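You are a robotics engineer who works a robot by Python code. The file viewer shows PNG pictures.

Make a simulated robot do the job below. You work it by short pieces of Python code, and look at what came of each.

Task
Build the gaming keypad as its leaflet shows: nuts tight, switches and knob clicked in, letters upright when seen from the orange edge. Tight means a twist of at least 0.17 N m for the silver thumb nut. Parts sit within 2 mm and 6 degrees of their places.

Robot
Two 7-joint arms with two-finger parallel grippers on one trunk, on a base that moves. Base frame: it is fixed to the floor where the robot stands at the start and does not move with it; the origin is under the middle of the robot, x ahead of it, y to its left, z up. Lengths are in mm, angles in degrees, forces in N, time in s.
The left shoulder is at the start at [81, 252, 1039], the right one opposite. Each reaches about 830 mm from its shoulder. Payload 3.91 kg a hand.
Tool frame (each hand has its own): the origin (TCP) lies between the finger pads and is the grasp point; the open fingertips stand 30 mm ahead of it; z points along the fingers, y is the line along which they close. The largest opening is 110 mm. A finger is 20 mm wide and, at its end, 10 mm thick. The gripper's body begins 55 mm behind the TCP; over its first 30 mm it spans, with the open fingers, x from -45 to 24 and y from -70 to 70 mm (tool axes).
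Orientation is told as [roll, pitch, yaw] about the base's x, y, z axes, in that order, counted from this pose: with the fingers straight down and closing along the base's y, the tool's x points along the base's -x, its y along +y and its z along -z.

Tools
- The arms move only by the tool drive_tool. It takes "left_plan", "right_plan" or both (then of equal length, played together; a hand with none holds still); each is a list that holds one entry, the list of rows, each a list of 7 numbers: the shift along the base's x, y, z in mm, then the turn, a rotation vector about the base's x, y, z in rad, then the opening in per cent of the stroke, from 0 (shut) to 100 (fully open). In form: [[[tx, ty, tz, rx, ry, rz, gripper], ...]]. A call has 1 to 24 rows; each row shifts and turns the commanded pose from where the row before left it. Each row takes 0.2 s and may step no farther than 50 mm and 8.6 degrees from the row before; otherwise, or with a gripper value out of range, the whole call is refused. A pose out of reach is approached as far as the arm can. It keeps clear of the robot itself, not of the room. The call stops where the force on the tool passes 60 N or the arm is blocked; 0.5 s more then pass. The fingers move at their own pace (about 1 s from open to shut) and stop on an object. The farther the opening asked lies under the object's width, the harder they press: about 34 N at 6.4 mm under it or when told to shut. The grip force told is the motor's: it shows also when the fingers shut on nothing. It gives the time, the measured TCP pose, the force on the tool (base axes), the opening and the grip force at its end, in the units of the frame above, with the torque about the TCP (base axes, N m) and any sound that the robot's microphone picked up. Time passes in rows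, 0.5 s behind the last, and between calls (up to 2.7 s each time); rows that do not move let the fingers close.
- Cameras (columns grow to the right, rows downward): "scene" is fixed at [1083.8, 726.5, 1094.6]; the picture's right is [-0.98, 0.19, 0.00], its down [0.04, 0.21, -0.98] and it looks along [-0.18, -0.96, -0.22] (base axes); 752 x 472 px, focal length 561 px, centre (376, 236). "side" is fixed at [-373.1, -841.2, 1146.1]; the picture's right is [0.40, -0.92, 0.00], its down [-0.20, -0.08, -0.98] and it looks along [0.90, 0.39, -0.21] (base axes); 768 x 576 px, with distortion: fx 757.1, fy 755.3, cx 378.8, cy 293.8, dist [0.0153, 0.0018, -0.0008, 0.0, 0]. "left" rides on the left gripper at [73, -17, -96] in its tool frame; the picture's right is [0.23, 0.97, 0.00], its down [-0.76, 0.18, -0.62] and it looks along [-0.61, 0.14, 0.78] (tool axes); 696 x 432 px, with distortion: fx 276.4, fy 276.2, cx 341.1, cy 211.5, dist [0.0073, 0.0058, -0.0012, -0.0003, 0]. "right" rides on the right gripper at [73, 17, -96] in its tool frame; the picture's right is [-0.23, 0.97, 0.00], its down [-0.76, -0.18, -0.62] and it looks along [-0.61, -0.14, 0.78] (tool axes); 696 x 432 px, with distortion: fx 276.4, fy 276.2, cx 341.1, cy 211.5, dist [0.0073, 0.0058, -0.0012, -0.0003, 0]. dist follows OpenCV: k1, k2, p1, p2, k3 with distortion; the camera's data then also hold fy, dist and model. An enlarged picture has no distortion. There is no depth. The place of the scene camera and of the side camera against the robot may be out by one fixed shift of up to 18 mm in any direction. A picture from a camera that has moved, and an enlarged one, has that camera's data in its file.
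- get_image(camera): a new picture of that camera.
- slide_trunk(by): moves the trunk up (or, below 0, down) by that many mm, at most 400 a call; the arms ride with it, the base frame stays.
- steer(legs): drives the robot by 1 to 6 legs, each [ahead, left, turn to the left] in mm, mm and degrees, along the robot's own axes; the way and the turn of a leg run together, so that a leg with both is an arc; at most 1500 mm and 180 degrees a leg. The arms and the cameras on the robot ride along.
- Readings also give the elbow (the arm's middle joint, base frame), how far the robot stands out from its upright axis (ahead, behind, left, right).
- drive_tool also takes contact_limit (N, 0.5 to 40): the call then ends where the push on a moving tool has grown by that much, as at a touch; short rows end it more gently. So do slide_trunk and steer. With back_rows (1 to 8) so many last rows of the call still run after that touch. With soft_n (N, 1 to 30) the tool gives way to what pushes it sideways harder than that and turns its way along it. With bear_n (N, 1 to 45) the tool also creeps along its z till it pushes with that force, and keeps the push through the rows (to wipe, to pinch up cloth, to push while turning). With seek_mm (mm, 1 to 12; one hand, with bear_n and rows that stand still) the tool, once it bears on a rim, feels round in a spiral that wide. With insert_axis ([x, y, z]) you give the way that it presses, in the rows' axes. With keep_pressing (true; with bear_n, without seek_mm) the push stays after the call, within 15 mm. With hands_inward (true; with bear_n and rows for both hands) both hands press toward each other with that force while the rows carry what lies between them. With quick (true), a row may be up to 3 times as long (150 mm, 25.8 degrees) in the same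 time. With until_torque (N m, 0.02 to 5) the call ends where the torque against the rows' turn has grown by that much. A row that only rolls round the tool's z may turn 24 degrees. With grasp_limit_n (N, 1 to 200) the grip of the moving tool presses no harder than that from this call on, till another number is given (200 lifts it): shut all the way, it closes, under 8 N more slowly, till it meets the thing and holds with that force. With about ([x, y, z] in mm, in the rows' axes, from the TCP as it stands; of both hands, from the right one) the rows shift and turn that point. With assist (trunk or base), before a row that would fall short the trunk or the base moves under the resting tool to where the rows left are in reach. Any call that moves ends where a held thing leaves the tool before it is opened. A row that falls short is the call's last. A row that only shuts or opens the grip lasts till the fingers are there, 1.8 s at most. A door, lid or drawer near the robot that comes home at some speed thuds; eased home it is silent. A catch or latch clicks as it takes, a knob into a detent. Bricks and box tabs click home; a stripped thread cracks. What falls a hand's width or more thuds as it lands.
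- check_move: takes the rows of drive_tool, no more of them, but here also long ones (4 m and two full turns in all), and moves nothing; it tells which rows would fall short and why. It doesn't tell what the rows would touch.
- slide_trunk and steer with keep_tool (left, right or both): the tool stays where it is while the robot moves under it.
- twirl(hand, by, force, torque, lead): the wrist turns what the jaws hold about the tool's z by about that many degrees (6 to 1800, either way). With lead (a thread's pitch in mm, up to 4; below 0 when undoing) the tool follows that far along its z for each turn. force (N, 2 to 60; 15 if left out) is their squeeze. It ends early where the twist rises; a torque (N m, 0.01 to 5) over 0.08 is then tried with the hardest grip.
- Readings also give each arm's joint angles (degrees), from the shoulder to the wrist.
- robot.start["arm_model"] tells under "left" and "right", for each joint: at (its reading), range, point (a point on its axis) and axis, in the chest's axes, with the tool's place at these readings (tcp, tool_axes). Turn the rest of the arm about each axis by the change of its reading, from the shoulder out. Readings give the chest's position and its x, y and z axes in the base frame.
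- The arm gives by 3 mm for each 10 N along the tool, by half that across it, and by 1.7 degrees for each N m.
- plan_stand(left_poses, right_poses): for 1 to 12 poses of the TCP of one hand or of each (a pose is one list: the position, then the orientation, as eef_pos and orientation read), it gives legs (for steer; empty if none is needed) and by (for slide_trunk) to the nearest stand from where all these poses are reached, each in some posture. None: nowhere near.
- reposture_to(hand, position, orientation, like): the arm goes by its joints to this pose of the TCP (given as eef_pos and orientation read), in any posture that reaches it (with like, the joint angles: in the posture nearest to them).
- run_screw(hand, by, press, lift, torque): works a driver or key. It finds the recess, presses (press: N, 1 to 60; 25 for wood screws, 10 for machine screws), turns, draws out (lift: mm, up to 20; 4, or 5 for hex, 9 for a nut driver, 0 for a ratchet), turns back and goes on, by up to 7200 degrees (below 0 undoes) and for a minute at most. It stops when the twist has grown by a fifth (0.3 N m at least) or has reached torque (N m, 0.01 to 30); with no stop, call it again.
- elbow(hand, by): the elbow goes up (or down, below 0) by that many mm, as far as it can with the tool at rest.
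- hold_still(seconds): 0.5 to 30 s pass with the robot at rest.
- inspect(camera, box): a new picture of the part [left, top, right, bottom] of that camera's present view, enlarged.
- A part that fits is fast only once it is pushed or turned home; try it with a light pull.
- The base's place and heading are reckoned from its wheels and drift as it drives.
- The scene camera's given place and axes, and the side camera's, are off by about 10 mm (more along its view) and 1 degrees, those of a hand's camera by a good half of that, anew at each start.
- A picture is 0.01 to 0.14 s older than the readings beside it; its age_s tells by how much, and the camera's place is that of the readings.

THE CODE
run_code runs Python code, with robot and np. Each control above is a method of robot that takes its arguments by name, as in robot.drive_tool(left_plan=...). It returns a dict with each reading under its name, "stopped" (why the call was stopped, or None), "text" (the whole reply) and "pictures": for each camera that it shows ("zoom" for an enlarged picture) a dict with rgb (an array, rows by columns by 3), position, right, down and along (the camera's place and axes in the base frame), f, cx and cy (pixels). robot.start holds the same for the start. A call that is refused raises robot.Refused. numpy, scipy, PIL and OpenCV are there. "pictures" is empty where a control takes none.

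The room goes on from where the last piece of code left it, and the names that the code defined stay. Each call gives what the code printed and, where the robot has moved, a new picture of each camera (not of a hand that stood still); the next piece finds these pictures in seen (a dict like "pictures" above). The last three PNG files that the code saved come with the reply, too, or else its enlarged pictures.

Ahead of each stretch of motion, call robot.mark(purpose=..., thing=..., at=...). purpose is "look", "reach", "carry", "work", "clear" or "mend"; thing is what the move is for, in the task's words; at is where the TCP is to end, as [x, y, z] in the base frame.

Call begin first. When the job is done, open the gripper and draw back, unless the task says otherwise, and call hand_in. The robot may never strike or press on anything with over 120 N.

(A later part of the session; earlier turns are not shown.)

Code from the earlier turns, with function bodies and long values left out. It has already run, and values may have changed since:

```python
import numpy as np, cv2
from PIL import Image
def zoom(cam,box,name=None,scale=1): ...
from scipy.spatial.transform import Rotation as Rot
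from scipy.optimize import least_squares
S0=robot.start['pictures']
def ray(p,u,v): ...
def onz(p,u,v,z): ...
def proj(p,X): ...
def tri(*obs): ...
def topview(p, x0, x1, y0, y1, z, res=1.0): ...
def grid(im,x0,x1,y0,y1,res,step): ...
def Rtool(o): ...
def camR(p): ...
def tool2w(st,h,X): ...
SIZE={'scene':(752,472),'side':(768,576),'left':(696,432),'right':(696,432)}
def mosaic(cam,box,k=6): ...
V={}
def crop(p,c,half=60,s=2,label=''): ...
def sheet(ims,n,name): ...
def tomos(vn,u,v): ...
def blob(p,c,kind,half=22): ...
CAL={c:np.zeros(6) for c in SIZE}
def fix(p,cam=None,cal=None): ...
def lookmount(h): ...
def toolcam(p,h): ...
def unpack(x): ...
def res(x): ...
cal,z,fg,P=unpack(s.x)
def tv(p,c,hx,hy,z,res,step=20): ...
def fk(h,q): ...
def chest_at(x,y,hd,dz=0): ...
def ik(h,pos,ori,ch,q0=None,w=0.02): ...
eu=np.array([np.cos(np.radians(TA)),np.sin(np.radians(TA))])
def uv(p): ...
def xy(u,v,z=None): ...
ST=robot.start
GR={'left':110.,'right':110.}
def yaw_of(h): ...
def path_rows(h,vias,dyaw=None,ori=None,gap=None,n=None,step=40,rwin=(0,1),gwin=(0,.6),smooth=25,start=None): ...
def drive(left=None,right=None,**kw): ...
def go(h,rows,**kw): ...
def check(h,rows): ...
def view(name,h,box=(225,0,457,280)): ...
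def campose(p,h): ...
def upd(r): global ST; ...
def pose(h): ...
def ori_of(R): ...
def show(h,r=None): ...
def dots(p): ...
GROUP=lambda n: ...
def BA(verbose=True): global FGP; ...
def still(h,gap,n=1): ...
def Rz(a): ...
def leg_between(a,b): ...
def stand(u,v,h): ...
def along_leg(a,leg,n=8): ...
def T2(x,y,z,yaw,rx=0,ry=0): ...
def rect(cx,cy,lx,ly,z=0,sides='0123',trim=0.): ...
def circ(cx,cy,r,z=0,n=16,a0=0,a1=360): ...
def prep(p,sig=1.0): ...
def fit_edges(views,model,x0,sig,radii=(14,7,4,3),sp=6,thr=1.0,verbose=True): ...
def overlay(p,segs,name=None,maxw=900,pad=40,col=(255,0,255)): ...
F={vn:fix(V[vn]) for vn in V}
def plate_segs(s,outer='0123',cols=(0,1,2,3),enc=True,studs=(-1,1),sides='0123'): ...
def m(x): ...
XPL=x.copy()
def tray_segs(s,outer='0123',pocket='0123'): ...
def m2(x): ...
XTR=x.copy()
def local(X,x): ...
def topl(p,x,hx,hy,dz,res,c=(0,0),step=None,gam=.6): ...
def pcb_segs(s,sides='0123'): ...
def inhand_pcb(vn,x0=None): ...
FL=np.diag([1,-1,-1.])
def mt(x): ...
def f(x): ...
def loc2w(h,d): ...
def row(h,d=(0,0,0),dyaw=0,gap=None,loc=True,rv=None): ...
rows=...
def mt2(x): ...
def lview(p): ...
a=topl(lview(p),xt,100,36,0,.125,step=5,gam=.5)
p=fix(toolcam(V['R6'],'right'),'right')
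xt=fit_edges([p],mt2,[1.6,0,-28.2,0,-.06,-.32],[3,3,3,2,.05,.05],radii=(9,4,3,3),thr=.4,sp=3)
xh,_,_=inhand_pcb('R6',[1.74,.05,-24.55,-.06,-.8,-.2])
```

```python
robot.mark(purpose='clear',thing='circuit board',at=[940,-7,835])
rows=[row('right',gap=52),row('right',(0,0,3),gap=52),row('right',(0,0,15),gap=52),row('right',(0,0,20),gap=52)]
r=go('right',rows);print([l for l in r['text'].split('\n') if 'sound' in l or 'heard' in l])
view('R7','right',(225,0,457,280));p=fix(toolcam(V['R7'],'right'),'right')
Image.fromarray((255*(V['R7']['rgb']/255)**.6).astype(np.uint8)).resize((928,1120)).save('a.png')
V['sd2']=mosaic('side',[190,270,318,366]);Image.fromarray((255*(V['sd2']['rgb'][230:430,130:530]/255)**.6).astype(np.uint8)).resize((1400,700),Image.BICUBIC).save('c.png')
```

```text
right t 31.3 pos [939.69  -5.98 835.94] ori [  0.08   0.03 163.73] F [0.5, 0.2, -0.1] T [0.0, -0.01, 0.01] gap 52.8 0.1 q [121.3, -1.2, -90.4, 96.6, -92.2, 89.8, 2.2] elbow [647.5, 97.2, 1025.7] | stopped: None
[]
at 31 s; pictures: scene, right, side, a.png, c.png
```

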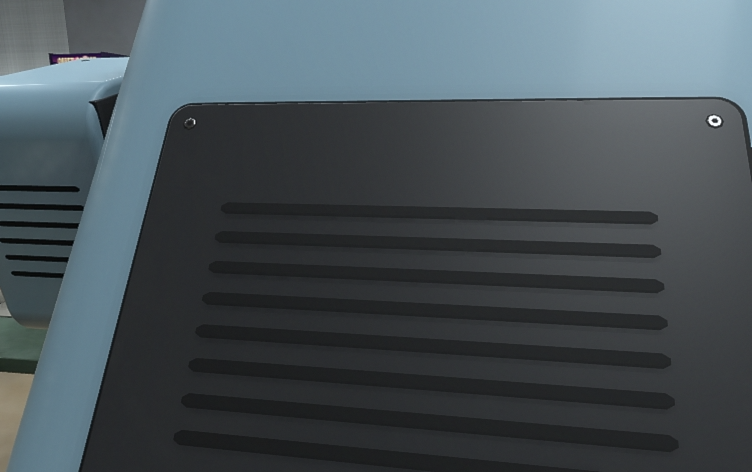

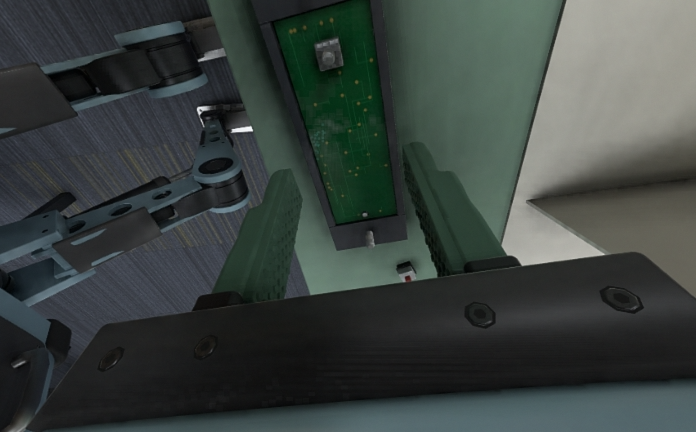

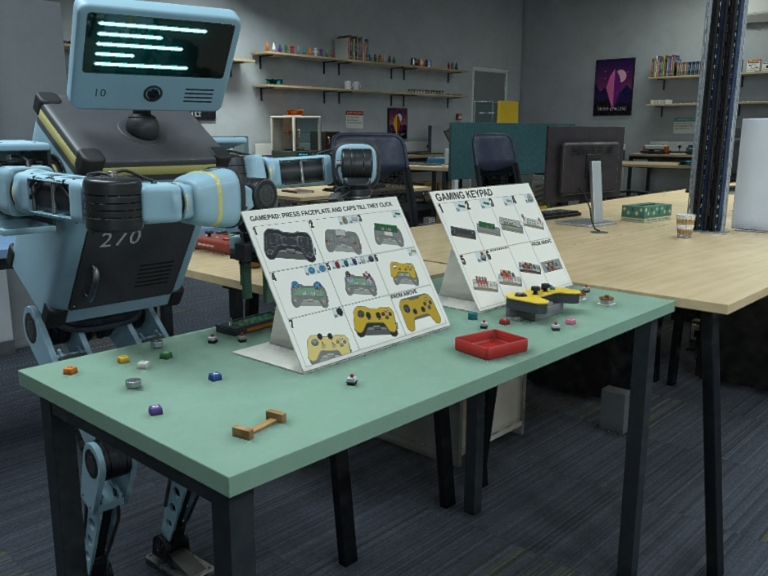

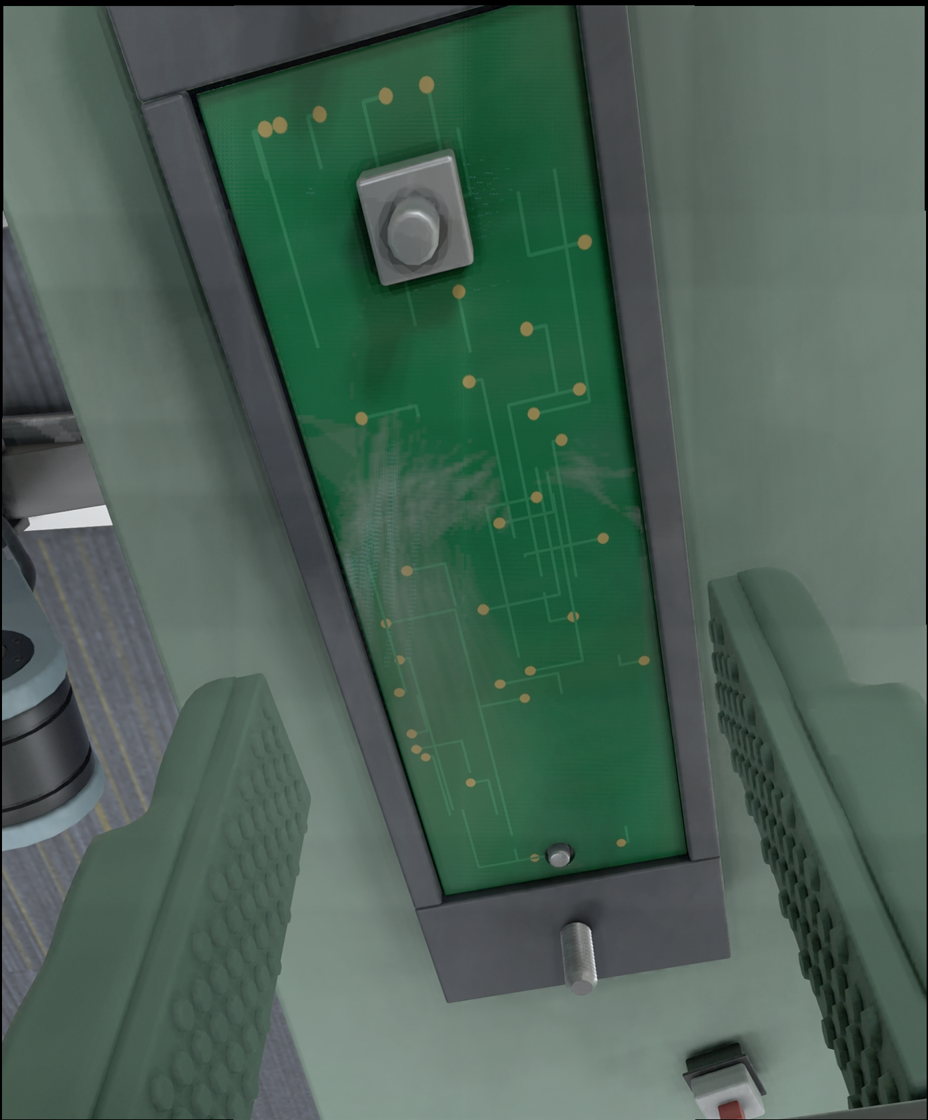

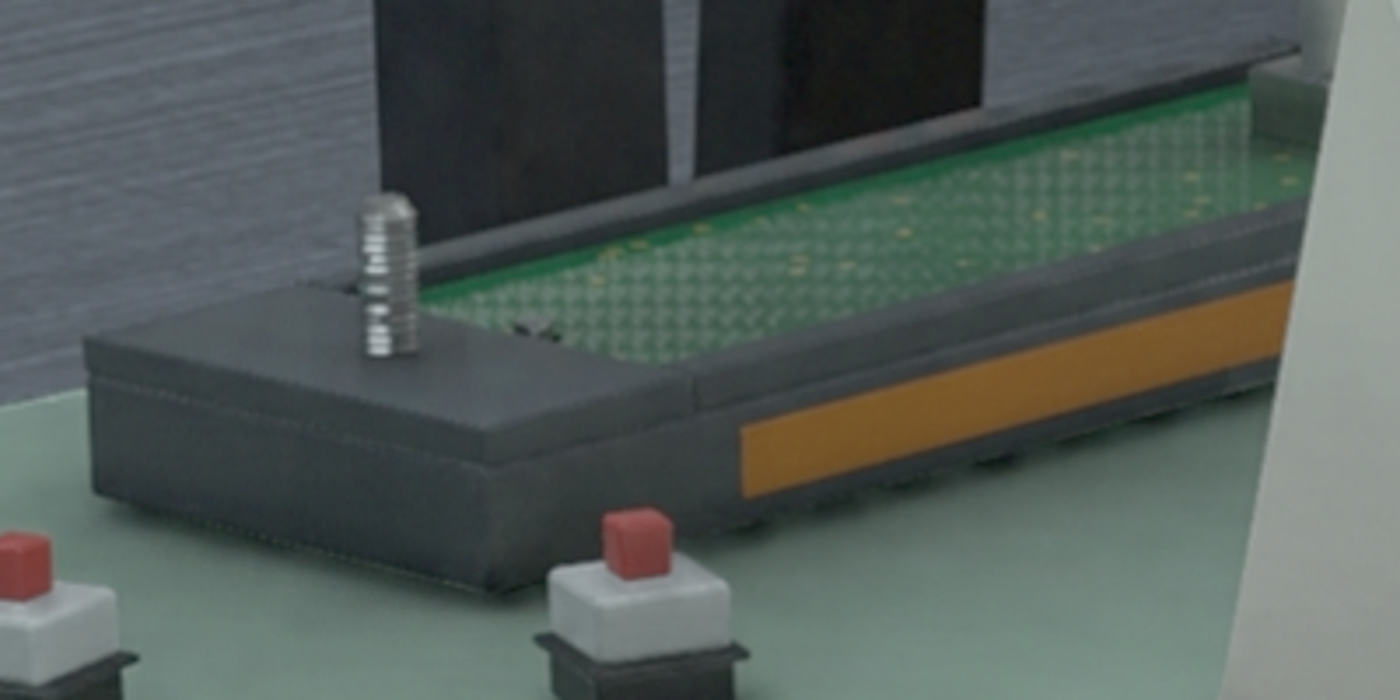

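```python
def mtw(x):
    Wp,pl=57.66,131
    g=[[[68,Wp/2,0],[-88,Wp/2,0]],[[68,-Wp/2,0],[-88,-Wp/2,0]],[[-92,-27,0],[-92,-8,0]],[[-92,8,0],[-92,27,0]],[[pl/2,28,0],[pl/2,24,0]],[[-pl/2,-24.5,0],[-pl/2,-28,0]],[[-pl/2,24.5,0],[-pl/2,28,0]]]
    return [T2(*x[:6])(np.array(g))]
f7=fix(V['R7']);KP=fit_edges([f7],mtw,[941.5,-6.6,769.5,-16.15,0,0],[3,3,3,2,.5,.5],radii=(14,7,4,3),thr=.5)
overlay(f7,mtw(KP)[0],'a.png')
TRAYW=XTR[:4].copy()
ODO=dict(w=TRAYW.copy(),o=KP[:4].copy())
def w2o(X):
    X=np.array(X,float);Z=np.r_[X[:2]-ODO['w'][:2],0]@Rz(ODO['o'][3]-ODO['w'][3]).T;Z[:2]+=ODO['o'][:2];Z[2]=X[2] if len(X)>2 else 0;return Z
def o2w(X):
    X=np.array(X,float);Z=np.r_[X[:2]-ODO['o'][:2],0]@Rz(ODO['w'][3]-ODO['o'][3]).T;Z[:2]+=ODO['w'][:2];Z[2]=X[2] if len(X)>2 else 0;return Z
SPL=XPL[10:]*184/XPL[10];print(SPL)
fl=fix(V['L1']);PL=fit_edges([fl],lambda x:[T2(*x)(plate_segs(SPL,studs=(1,),outer='013'))],XPL[4:10]+[0,0,1.7,0,0,0],[3,3,3,2,.5,.5],radii=(10,5,3))
print(w2o(XPL[:3]),w2o(P['n2']),w2o(P['n1']))
n2=w2o(P['n2']);pr_=pose('right')[0]
rr=path_rows('right',[pr_+[-15,0,25],np.r_[n2[:2]+[25,5],865],np.r_[n2[:2],826]],dyaw=0,ori=[0,0,163.8],gap=40,n=15,smooth=50)
rl=path_rows('left',[np.r_[PL[:2],840],np.r_[PL[:2],PL[2]-3.7+28.4]],ori=[0,0,PL[3]],gap=70,n=15)
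print(robot.check_move(left_plan=[rl],right_plan=[rr])['text'])
```

```text
n [536] med|r| 0.23 
 x [941.56  -7.12 770.17 -16.15  -0.13  -0.14] 
 sd [0.03 0.02 0.04 0.01 0.11 0.03]
[184.    57.91 -47.86  21.96  23.    13.86  47.02  14.22  78.     3.49]
n [1075] med|r| 0.17 
 x [1203.96  -98.66  767.8   -23.6     0.29   -0.05] 
 sd [0.02 0.01 0.06 0.01 0.12 0.04]
[1207.25 -100.81  768.6 ] [523.09 -24.23 764.22] [724.76  87.38 764.22]
every row is in reach
at 31 s; pictures: scene, side, a.png
```

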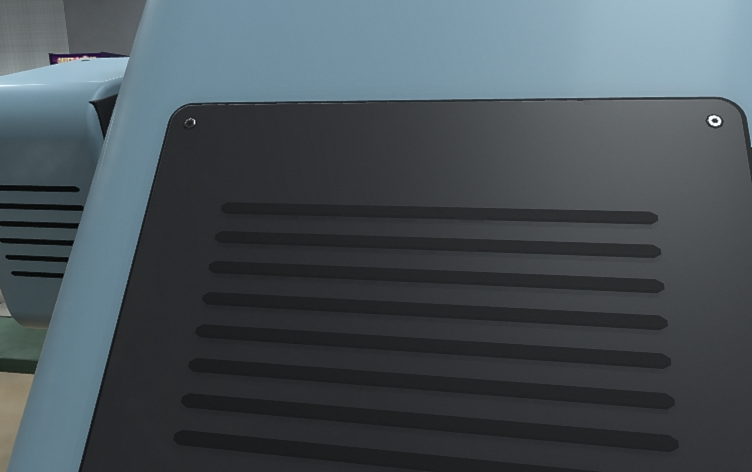

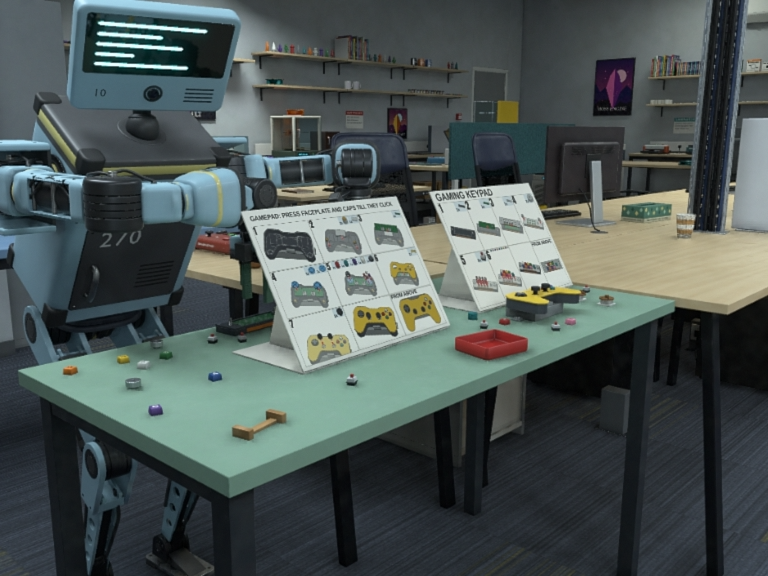

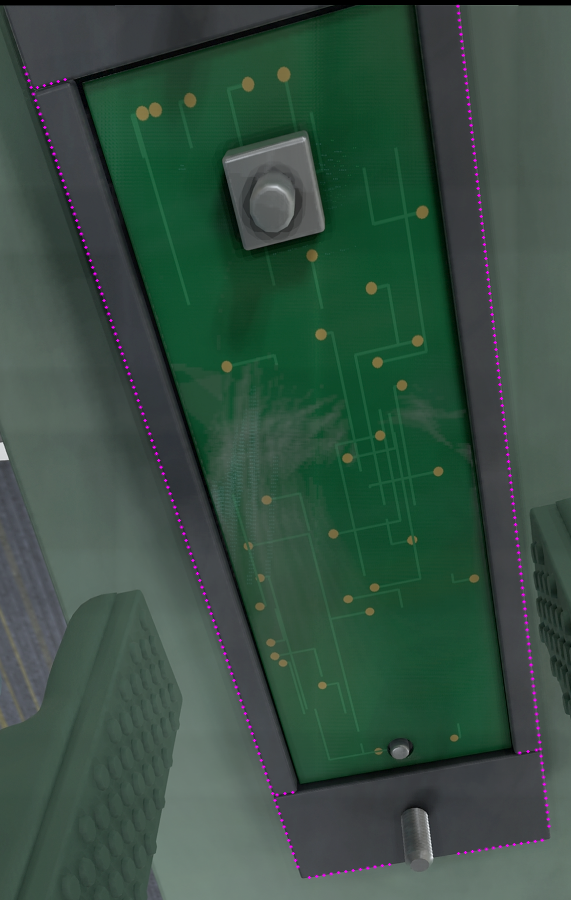

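```python
from scipy.spatial import cKDTree
def leaflet_pts(fn,e,length=428):
    fn=np.array(fn,float);e=np.array(e,float);e/=np.linalg.norm(e);b=np.array([-e[1],e[0]])  # b: toward its back
    out=[]
    for a in np.linspace(0,length,45):
        for t in np.linspace(0,1,32): out.append(np.r_[fn+a*e+b*146*t,755+266*t])
    for a in (62,length-62):
        for t in np.linspace(0,1,24):
            for s_ in np.linspace(0,1,10): out.append(np.r_[fn+a*e+b*((1-s_)*114*t+s_*(186*(1-t)+114*t)),755+208*t])
    return np.array(out)
LEAFW=np.r_[leaflet_pts((704,-247.8),(409.2,-124.9)),leaflet_pts((1252.7,-395.6),eu)]
def hand_spheres(h,p,R):
    s=-1 if h=='left' else 1;S=[]
    for y in(-55,-28,0,28,55):
        for x in(-28,7): S.append((x,y,-72,20))
    for y in(-42,0,42): S.append((-3,y,-105,40))
    S+=[(0,0,-145,48),(0,0,-190,66),(82,17*s,-104,27),(50,10*s,-125,20)]
    g=GR[h]/2+6
    for z in(22,5,-15,-35): S+=[(0,g,z,11),(0,-g,z,11)]
    S=np.array(S,float);return np.c_[p+S[:,:3]@R.T,S[:,3]]
def chest_now(): return np.array(ST['chest position']),np.array(ST['chest axes']).T
def arm_spheres(pts):
    S=[np.r_[pts[3],72]]
    for t in np.linspace(.15,.85,6): S.append(np.r_[pts[3]*(1-t)+pts[5]*t,62]);S.append(np.r_[pts[1]*(1-t)+pts[3]*t,62])
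    return np.array(S)
def clearance(left=None,right=None,every=2):
    tree=cKDTree(np.array([w2o(p) for p in LEAFW]));ch=chest_now()
    cur={h:[pose(h)[0].copy(),pose(h)[1].copy(),np.array(ST[h+'_joint angles'])] for h in('left','right')}
    plans={'left':left or [],'right':right or []};n=max(map(len,plans.values()));out={'left':(1e9,),'right':(1e9,),'between':(1e9,)};S={}
    for i in range(n):
        for h in plans:
            if i<len(plans[h]): rw=plans[h][i];cur[h][0]=cur[h][0]+rw[:3];cur[h][1]=Rot.from_rotvec(rw[3:6]).as_matrix()@cur[h][1]
        if i%every and i<n-1: continue
        for h in plans:
            if h in S and i>=len(plans[h])+every: continue
            q,e,pts=ik(h,cur[h][0],cur[h][1],ch,cur[h][2]);cur[h][2]=q
            S[h]=np.r_[hand_spheres(h,cur[h][0],cur[h][1]),arm_spheres(pts)]
            d=tree.query(S[h][:,:3])[0]-S[h][:,3];out[h]=min(out[h],(round(d.min()),i,int(d.argmin())))
        D=np.linalg.norm(S['left'][:,None,:3]-S['right'][None,:,:3],axis=2)-S['left'][:,None,3]-S['right'][None,:,3];out['between']=min(out['between'],(round(D.min()),i))
    print('clearance',out,'q end',{h:cur[h][2].round().tolist() for h in cur});return out
def UV(u,v,z): return w2o(xy(u,v,z))
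rr=path_rows('right',[UV(440,65,862),UV(230,100,865),np.r_[n2[:2],850],np.r_[n2[:2],826]],dyaw=0,ori=[0,0,163.8],gap=40,n=15,smooth=70)
clearance(rl,rr)
robot.mark(purpose='reach',thing='plate and silver thumb nut',at=[1204,-98.7,792.5])
r=drive(left=rl,right=rr);show('left');show('right')
view('L2','left',(225,0,457,280));view('R8','right',(283,60,399,200))
fl=fix(V['L2']);x=fit_edges([fl],lambda x:[T2(*x)(plate_segs(SPL,studs=(1,),outer='0'))],PL,[3,3,3,2,.5,.5],radii=(25,12,5,3))
Image.fromarray(V['L2']['rgb']).resize((928,1120)).save('a.png');Image.fromarray(V['R8']['rgb']).save('b.png')
print('plate in hand frame',(x[:3]-pose('left')[0])@pose('left')[1]@FL)
```

```text
clearance {'left': (80, 0, 10), 'right': (74, 6, 12), 'between': (93, 0)} q end {'left': [126.0, 81.0, -104.0, 128.0, -97.0, 80.0, -44.0], 'right': [120.0, 47.0, -89.0, 91.0, -92.0, 88.0, -52.0]}
left t 34.9 pos [1204.07  -99.79  793.89] ori [ -0.02  -0.15 -23.37] F [-0.4, 0.1, 0.5] T [-0.01, 0.02, 0.0] gap 69.9 0.0 q [123.9, 80.9, -101.6, 127.6, -97.0, 81.3, -44.5] elbow [1474.9, 36.0, 1036.8] | stopped: None
right t 34.9 pos [520.36 -26.21 825.32] ori [ -0.09   0.09 163.89] F [0.1, -0.3, -0.5] T [-0.02, 0.01, -0.02] gap 40.6 0.1 q [119.3, 47.3, -87.9, 90.2, -92.9, 88.9, -52.6] elbow [437.4, 271.1, 1020.1] | stopped: None
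n [826] med|r| 0.36 
 x [1202.82  -99.86  769.07  -23.61    0.12    0.02] 
 sd [0.01 0.01 0.03 0.02 0.08 0.04]
plate in hand frame [  1.19   0.56 -24.81]
at 35 s; pictures: scene, right, left, side, a.png, b.png
```

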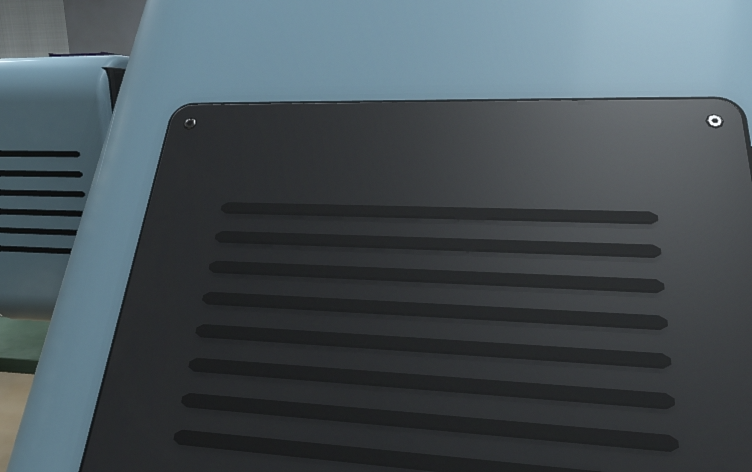

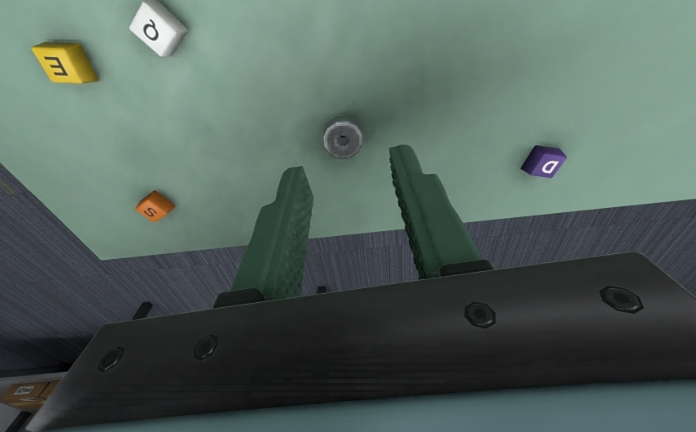

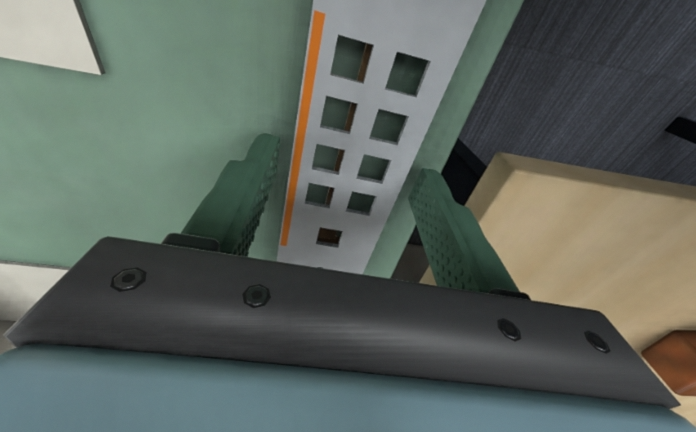

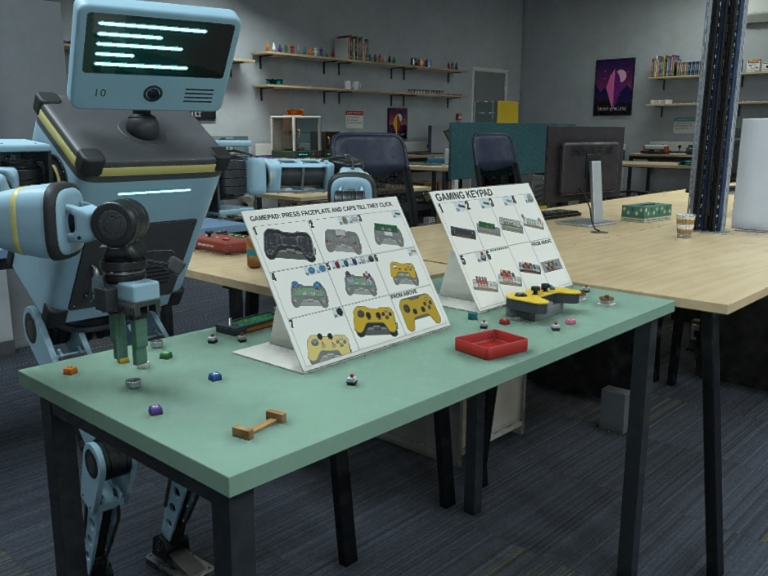

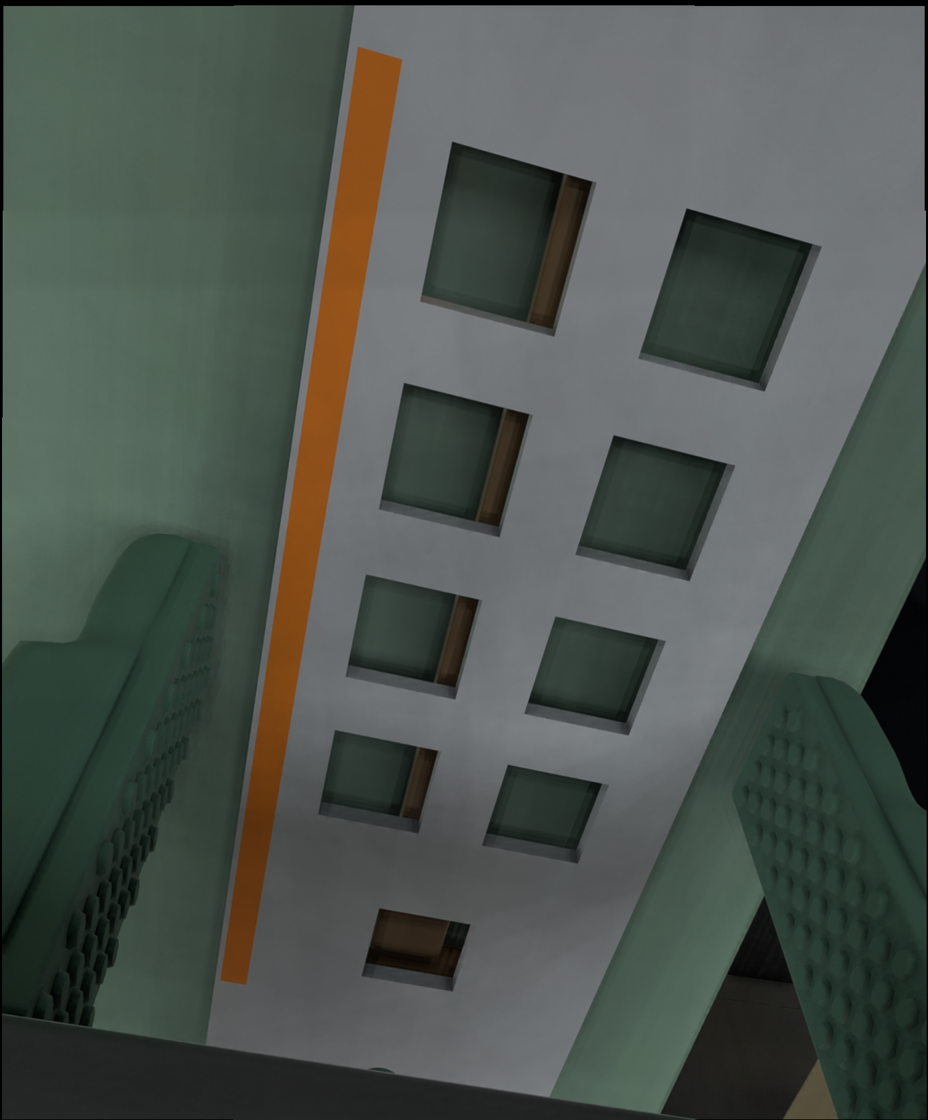

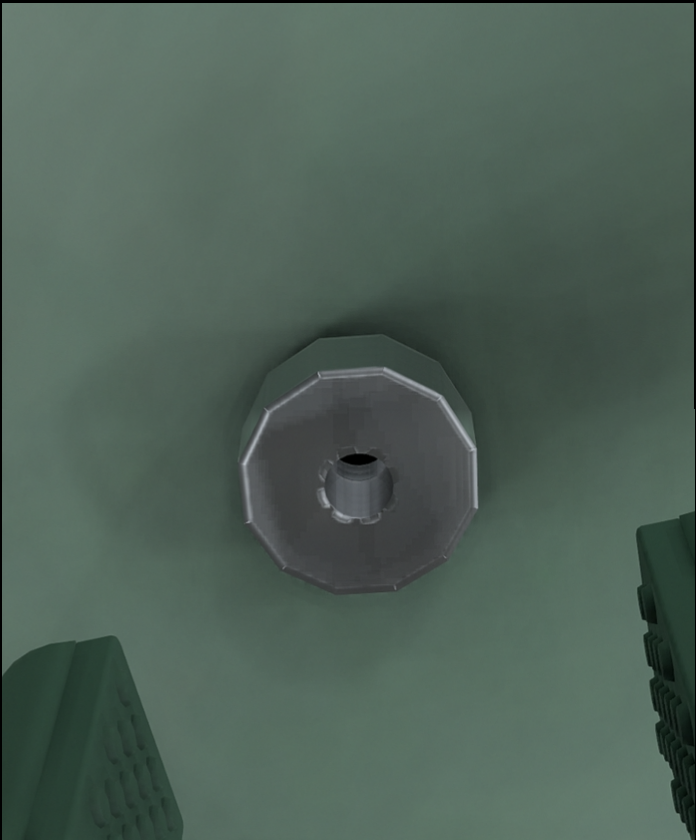

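```python
def nut_segs(R_,h,cam,top=True,bottom=True,hole=0):
    a=np.radians(np.arange(13)*30+15);p=np.stack([R_*np.cos(a),R_*np.sin(a),0*a],1);g=[]
    for i in range(12):
        n=(p[i]+p[i+1])/2;d=p[i+1]-p[i]
        if top: g.append([p[i]+.1*d,p[i+1]-.1*d])
        if bottom and n[:2]@(cam[:2]-n[:2])>0.25*np.linalg.norm(n[:2])*np.linalg.norm(cam[:2]-n[:2]): g.append([p[i]+.1*d-[0,0,h],p[i+1]-.1*d-[0,0,h]])
    return np.array(g)
Image.fromarray(np.hstack([topl(F['R0'],[*P['n2'],0],16,16,0,.08,step=5),topl(F['L0'],[*P['n1'],0],16,16,0,.08,step=5),topl(fix(V['R8']),[*n2[:2],764.5,0],16,16,0,.08,step=5)])).save('a.png')
sheet([crop(V[vn],proj(F[vn],P[n]-[0,0,5])[0],80,3) for vn,n in(('sc0','n1'),('sc0','n2'),('sd0','n2'))],3,'b.png')
```

```text
at 35 s; pictures: a.png, b.png
```

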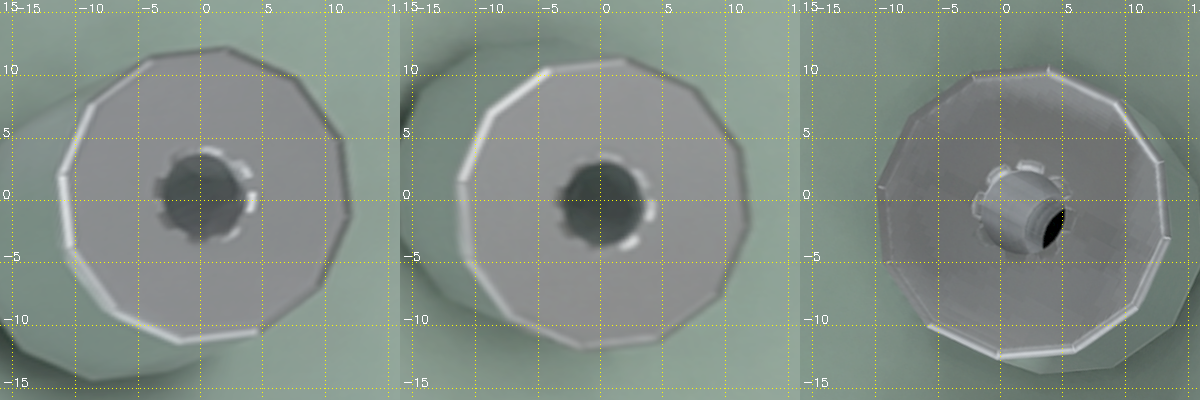

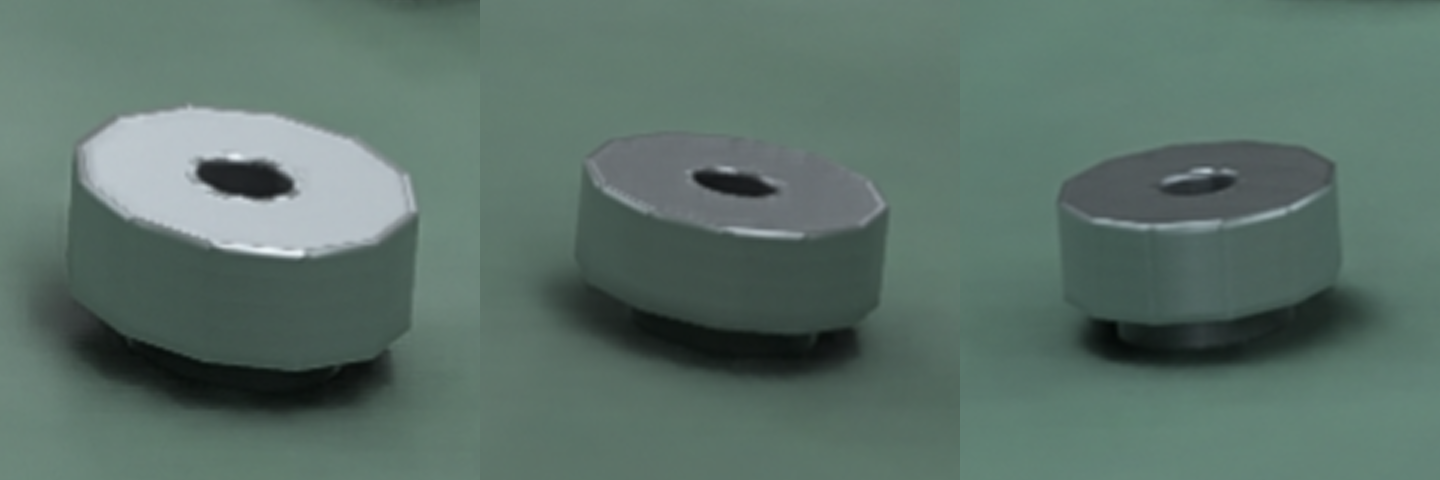

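```python
def mn(views,x,Rn,hn): 
    T=T2(*x[:4]);return [T(nut_segs(Rn,hn,local(v['position'],x))) for v in views]
vs=[F['R0'],F['sc0'],F['sd0']]
x=fit_edges(vs,lambda x:mn(vs,np.r_[x[:4]] if False else x,x[4],x[5]) if False else [T2(*x[:4])(nut_segs(x[4],x[5],local(v['position'],np.r_[P['n2'],8]))) for v in vs],[P['n2'][0]+.3,P['n2'][1]+.4,P['n2'][2],8,11.7,8.3],[1,1,1,5,1,1],radii=(4,3,3),sp=3)
NUT=x[4:6]
def fit_local(vn,h,segs,x0,sig,**kw):
    p=lview(fix(toolcam(V[vn],h),h));g=segs(local(p['position'],np.array(x0,float))) if callable(segs) else segs
    x=fit_edges([p],lambda x:[T2(*x)(g)],x0,sig,**kw);return x,overlay(p,T2(*x)(g),maxw=500)
def w2l(h,X,yaw=None):
    p,R=pose(h);l=(np.array(X)-p)@R@FL
    return l if yaw is None else np.r_[l,(yaw-(ori_of(R)[2]+180)+180)%360-180]
x0=np.r_[w2l('right',[n2[0]+1.7,n2[1]-1,764.5],6.3),0,0];print(x0)
xn,im=fit_local('R8','right',lambda c:nut_segs(*NUT,c),x0,[3,3,3,8,0,0],radii=(10,5,3),sp=3);Image.fromarray(im).save('a.png')
```

```text
n [96, 77, 76] med|r| 0.4 
 x [534.99 -28.83 764.48   6.7   12.11   8.99] 
 sd [0.07 0.07 0.06 1.74 0.05 0.09]
[  3.89   2.08 -60.83  22.41   0.     0.  ]
n [263] med|r| 0.74 
 x [  2.43   2.29 -64.99  21.11   0.     0.  ] 
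 sd [0.09 0.03 0.23 0.57 0.   0.  ]
at 35 s; pictures: a.png
```

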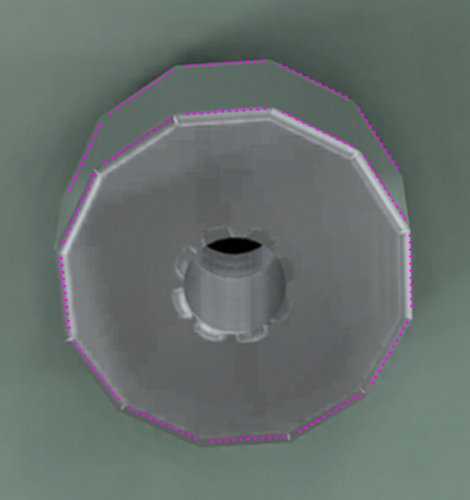

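```python
p=lview(fix(toolcam(V['R8'],'right'),'right'));cl=local(p['position'],x0)
x=fit_edges([p],lambda x:[T2(*x[:4])(nut_segs(x[4],x[5],cl))],[3.9,2.1,-60.8,21.5,11.8,8.7],[3,3,0,8,1,1],radii=(8,5,3),sp=3)
dyaw=x[3]-30
robot.mark(purpose='reach',thing='plate and silver thumb nut',at=list(map(float,pose('right')[0]+loc2w('right',[x[0],x[1],-40]))))
dz=x[2]+28.2-7.7
rr=[row('right',(x[0]*.7,x[1]*.7,dz*.35),dyaw*.5,gap=34),row('right',(x[0]*.3,x[1]*.3,dz*.35),dyaw*.5,gap=34),row('right',(0,0,dz*.22),gap=34),row('right',(0,0,dz*.08),gap=34),row('right',gap=34),row('right',gap=0)]
rl=[row('left',(-2.9,.3,0),-.12,gap=68),row('left',(-2.9,.26,0),-.12,gap=68)]+still('left',68,3)+still('left',0)
r=drive(left=rl,right=rr,grasp_limit_n=18);show('left');show('right')
view('L3','left',(225,0,457,280));view('R9','right',(297,130,413,202))
Image.fromarray(V['R9']['rgb']).save('b.png')
xp,im=fit_local('L3','left',plate_segs(SPL,studs=(1,),outer=''),[7,0,-24.8,180,0,0],[3,3,3,2,1,1],radii=(25,12,5,3));Image.fromarray(im).save('a.png')
```

```text
n [256] med|r| 0.48 
 x [  3.87   1.99 -60.8   20.98  11.8    9.94] 
 sd [0.03 0.02 0.   0.54 0.02 0.13]
left t 37.3 pos [1209.39 -102.3   792.99] ori [ -0.11  -0.09 -23.93] F [0.4, -1.1, -0.2] T [-0.01, 0.02, -0.01] gap 57.4 17.3 q [123.8, 81.5, -101.4, 127.0, -96.8, 81.1, -46.2] elbow [1476.1, 39.8, 1034.8] | stopped: None
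right t 37.3 pos [525.72 -24.86 786.94] ori [  0.09  -0.05 154.83] F [-0.2, -0.4, -0.7] T [0.01, -0.02, 0.02] gap 21.8 17.3 q [115.2, 46.6, -88.9, 90.0, -95.7, 85.1, -42.8] elbow [438.8, 273.3, 1005.4] | stopped: None
n [687] med|r| 0.66 
 x [  6.47   0.55 -25.71 179.96  -3.75  -0.58] 
 sd [0.01 0.01 0.04 0.02 0.11 0.05]
at 37 s; pictures: scene, right, left, side, b.png, a.png
```

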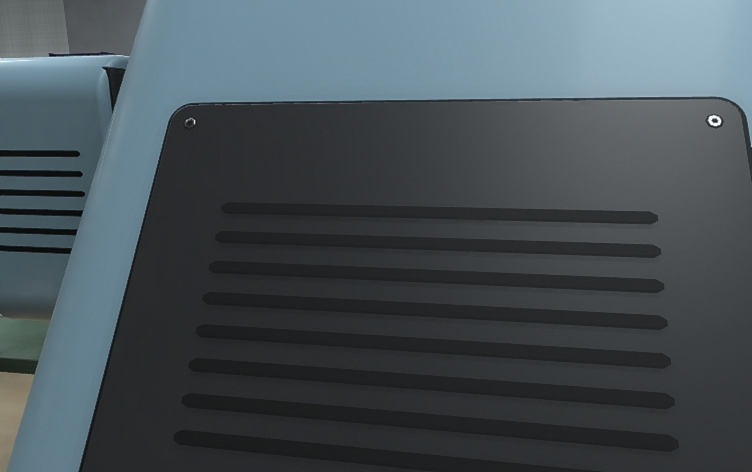

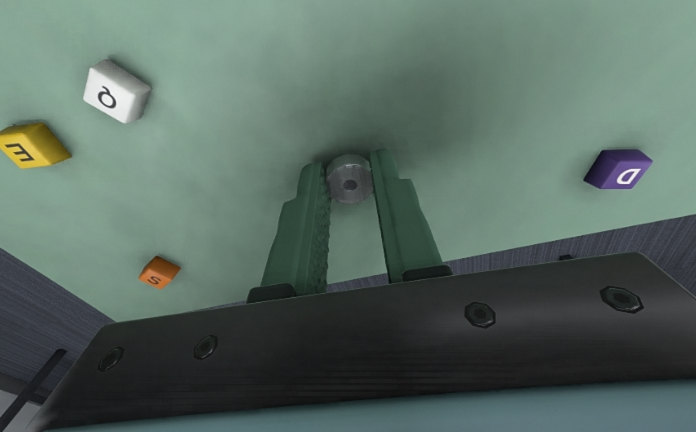

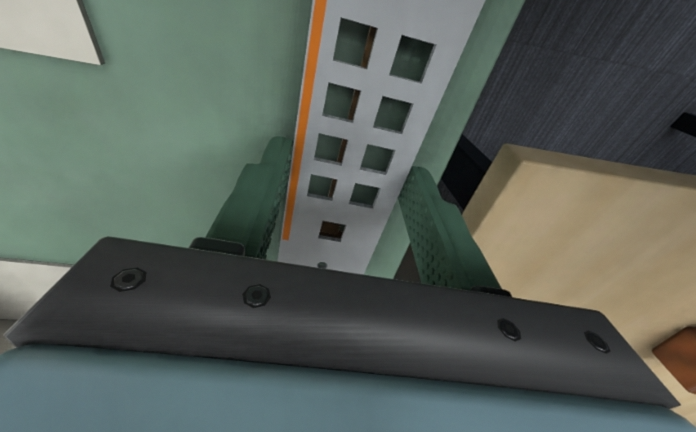

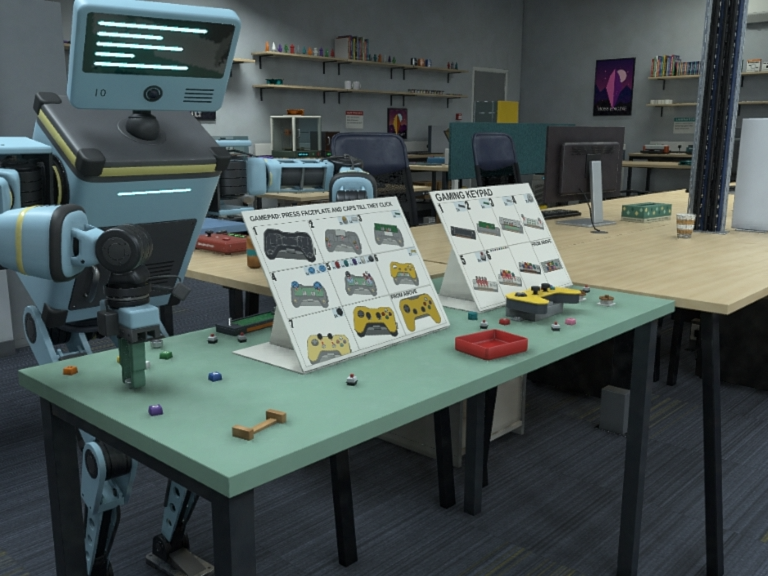

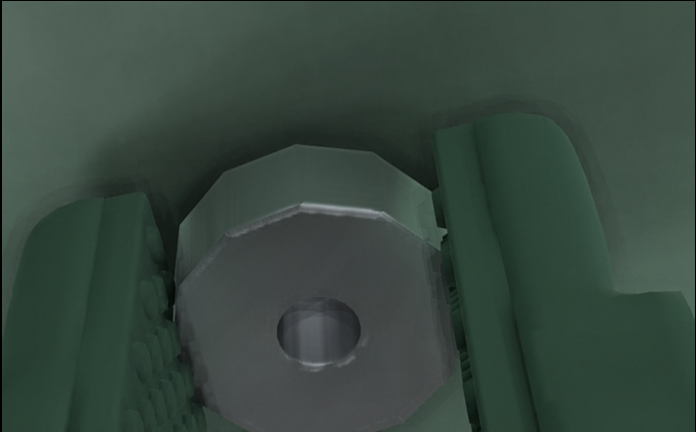

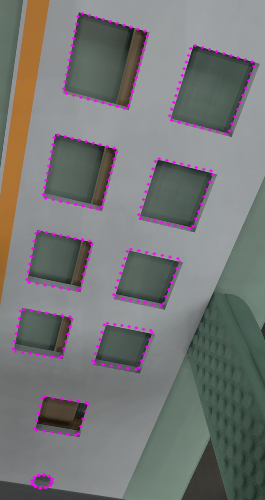

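```python
def edge_score(p,segs,sp=6,sig=1.5,cap=6):
    g=prep(p,sig);A=proj(p,segs[:,0]);B=proj(p,segs[:,1]);t=np.linspace(.1,.9,sp)[None,:,None]
    C=(A[:,None]*(1-t)+B[:,None]*t);D=B-A;ln=np.linalg.norm(D,axis=1);D=D/ln[:,None];N=np.c_[-D[:,1],D[:,0]][:,None]*1.5
    a=cv2.remap(g,(C+N)[...,0].astype(np.float32),(C+N)[...,1].astype(np.float32),cv2.INTER_LINEAR)
    b=cv2.remap(g,(C-N)[...,0].astype(np.float32),(C-N)[...,1].astype(np.float32),cv2.INTER_LINEAR)
    s=np.linalg.norm(a-b,axis=2);return (np.tanh(s/cap).mean(1)*ln).sum()/ln.sum()
def coarse(p,g,x0,rng,iters=1500,seed=0,**kw):
    from scipy.optimize import differential_evolution
    x0=np.array(x0,float);rng=np.array(rng,float);fr=rng>0
    def f(z): x=x0.copy();x[fr]=z;return -edge_score(p,T2(*x)(g),**kw)
    s=differential_evolution(f,list(zip(x0[fr]-rng[fr],x0[fr]+rng[fr])),popsize=20,maxiter=45,seed=seed,polish=False,tol=1e-4,x0=x0[fr])
    x=x0.copy();x[fr]=s.x;return x,-s.fun
def lv(vn):
    if '_lv' not in V[vn] or V[vn]['_cal']!=tuple(CAL[V[vn]['cam']]):
        h=V[vn]['cam'];V[vn]['_lv']=lview(fix(toolcam({k:v for k,v in V[vn].items() if k[0]!='_'},h),h));V[vn]['_cal']=tuple(CAL[h])
    return V[vn]['_lv']
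def fit_local(vn,segs,x0,rng,sig,maxw=500,radii=(4,3,3),**kw):
    p=lv(vn);g=segs(local(p['position'],np.array(x0,float))) if callable(segs) else segs
    x,sc_=coarse(p,g,x0,rng) if rng is not None else (np.array(x0,float),0)
    x=np.where(np.array(sig)>0,x,x0)
    x=fit_edges([p],lambda x:[T2(*x)(g)],x,sig,radii=radii,verbose=False,**kw);print(vn,'fit',x,'score %.2f'%edge_score(p,T2(*x)(g)))
    return x,overlay(p,T2(*x)(g),maxw=maxw)
gpl=np.r_[plate_segs(SPL,studs=(),outer=''),[[[-60,29,0],[-15,29,0]],[[-60,-29,0],[-15,-29,0]],[[25,29,0],[70,29,0]],[[35,-29,0],[70,-29,0]]]]
xp,im=fit_local('L3',gpl,[7,0,-24.8,180,0,0],[2,2,2,1,0,0],[3,3,3,2,.5,.5],maxw=900)
gn=nut_segs(11.7,8.5,np.array([73,-17,120.]))
gn=np.array([s_ for s_ in gn if abs(s_[:,1].mean())<8.5 and (s_[:,0].mean()>0 or s_[0,2]==0)])
xn,im2=fit_local('R9',gn,[0,0,-20.5,0,0,0],[2,1,0,6,0,0],[3,1,0,5,0,0],sp=3)
sheet([im,im2],2,'a.png')
```

```text
L3 fit [  6.53   0.34 -24.89 180.13   0.14  -0.06] score 0.98
R9 fit [ -0.98  -0.67 -20.5    9.67   0.     0.  ] score 0.45
at 37 s; pictures: a.png
```

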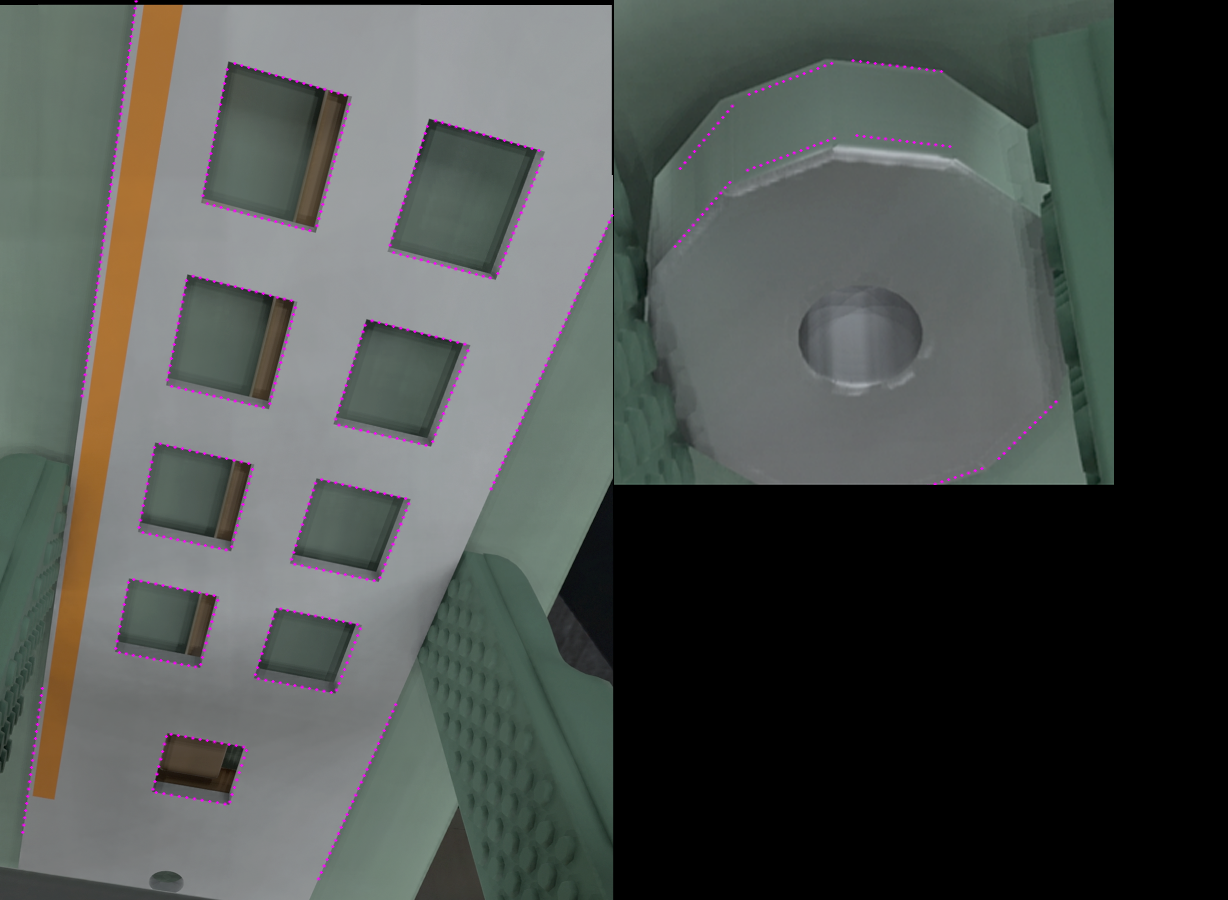

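```python
view('R9','right',(292,143,408,215))
a=topl(lv('R9'),[0,0,-20.5,0],18,16,0,.05,step=2.5);b=topl(lv('R9'),[0,0,-29,0],18,16,0,.05,step=2.5)
Image.fromarray(np.hstack([a,b])).save('a.png')
```

```text
at 37 s; pictures: a.png
```

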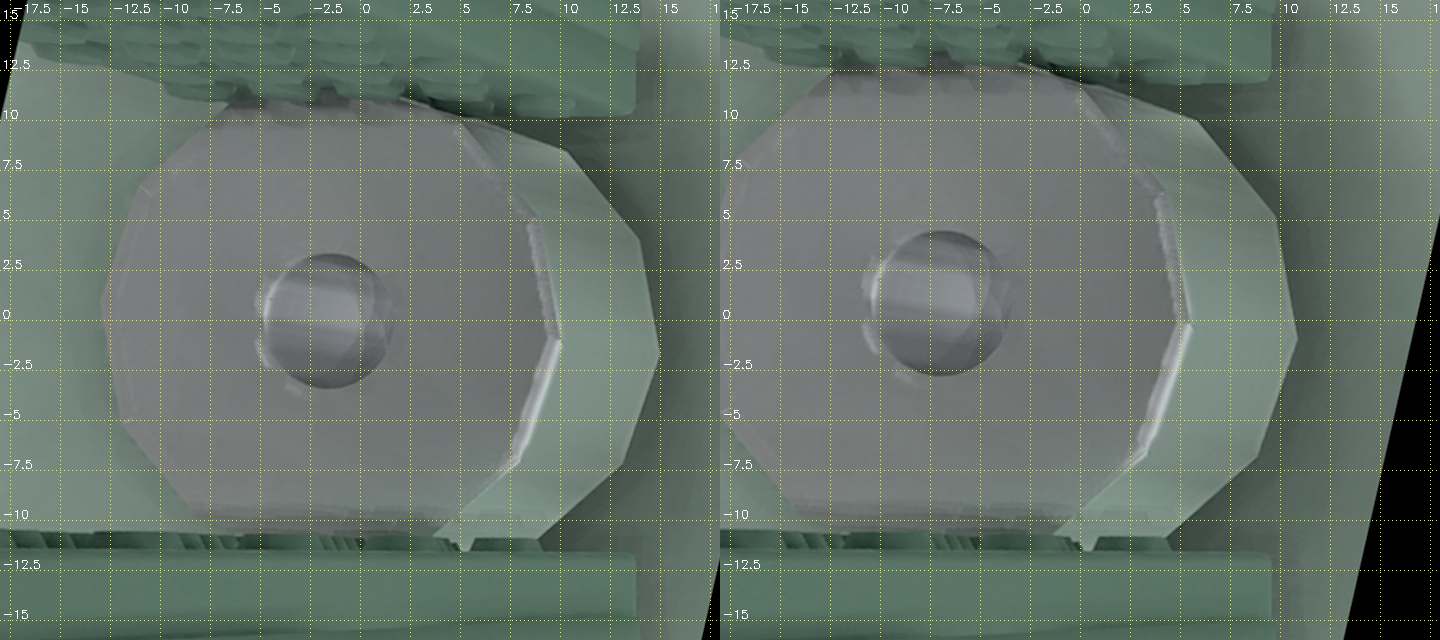

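```python
def snap(h,c,name=None):
    """one sharp tile centred on plain pixel c"""
    W,H=SIZE[h];l=int(np.clip(c[0]-W/12,0,W-W/6));t=int(np.clip(c[1]-H/12,0,H-H/6))
    z=dict(robot.inspect(camera=h,box=[l,t,l+int(W/6),t+int(H/6)])['pictures']['zoom']);z['cam']=h
    if name: V[name]=z
    return z
obs=[]
for n,c,kind,hf in(('Q',(106,97),'dark',75),('S',(154,279),'dark',40),('D',(629,176),'white',80),('E',(20,152),'dark',85)):
    z=snap('right',c);o,d=ray(dict(S0['right']),*c);u=proj(dict(S0['right'],dist=None,f=z['f'],fy=z['f'],cx=z['cx'],cy=z['cy']),o+100*d)[0]
    for _ in range(3): u=blob(z,u,kind,hf)
    obs.append((n,lview(fix(toolcam(z,'right'),'right')),u))
def f(x): return np.concatenate([proj(p,T2(*x)(P[n]-P['n2']))[0]-u for n,p,u in obs]+[x[4:]*15])
s=least_squares(f,[0,0,-20,23,0,0]);print(s.x,s.fun)
p=lv('R9');gn=nut_segs(11.7,10,np.array([73,-17,120.]))
def m(x):
    g=nut_segs(x[4],x[5],np.array([73,-17,120.]));g=np.array([s_ for s_,s0 in zip(g,gn) if abs((Rz(10)@s0.mean(0))[1])<9.3]);return [T2(*x[:4])(np.r_[g,circ(0,0,x[6],0,12)])]
x=fit_edges([p],m,[-1.5,0,-20.5,10,11.5,10,3.3],[1,1,0,5,1,1,.5],radii=(5,3,3),sp=3,thr=.4);overlay(p,m(x)[0],'a.png',maxw=600);
```

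```text
[ -0.42  -0.37 -21.16  23.79   0.06  -0.03] [-0.02  3.42 -0.17  0.16  0.39 -0.6  -0.23 -3.39  0.89 -0.41]
n [283] med|r| 0.52 
 x [ -1.49  -0.07 -20.5   10.23  11.74   9.9    3.43] 
 sd [0.02 0.02 0.   0.52 0.02 0.07 0.02]
at 37 s; pictures: a.png
```

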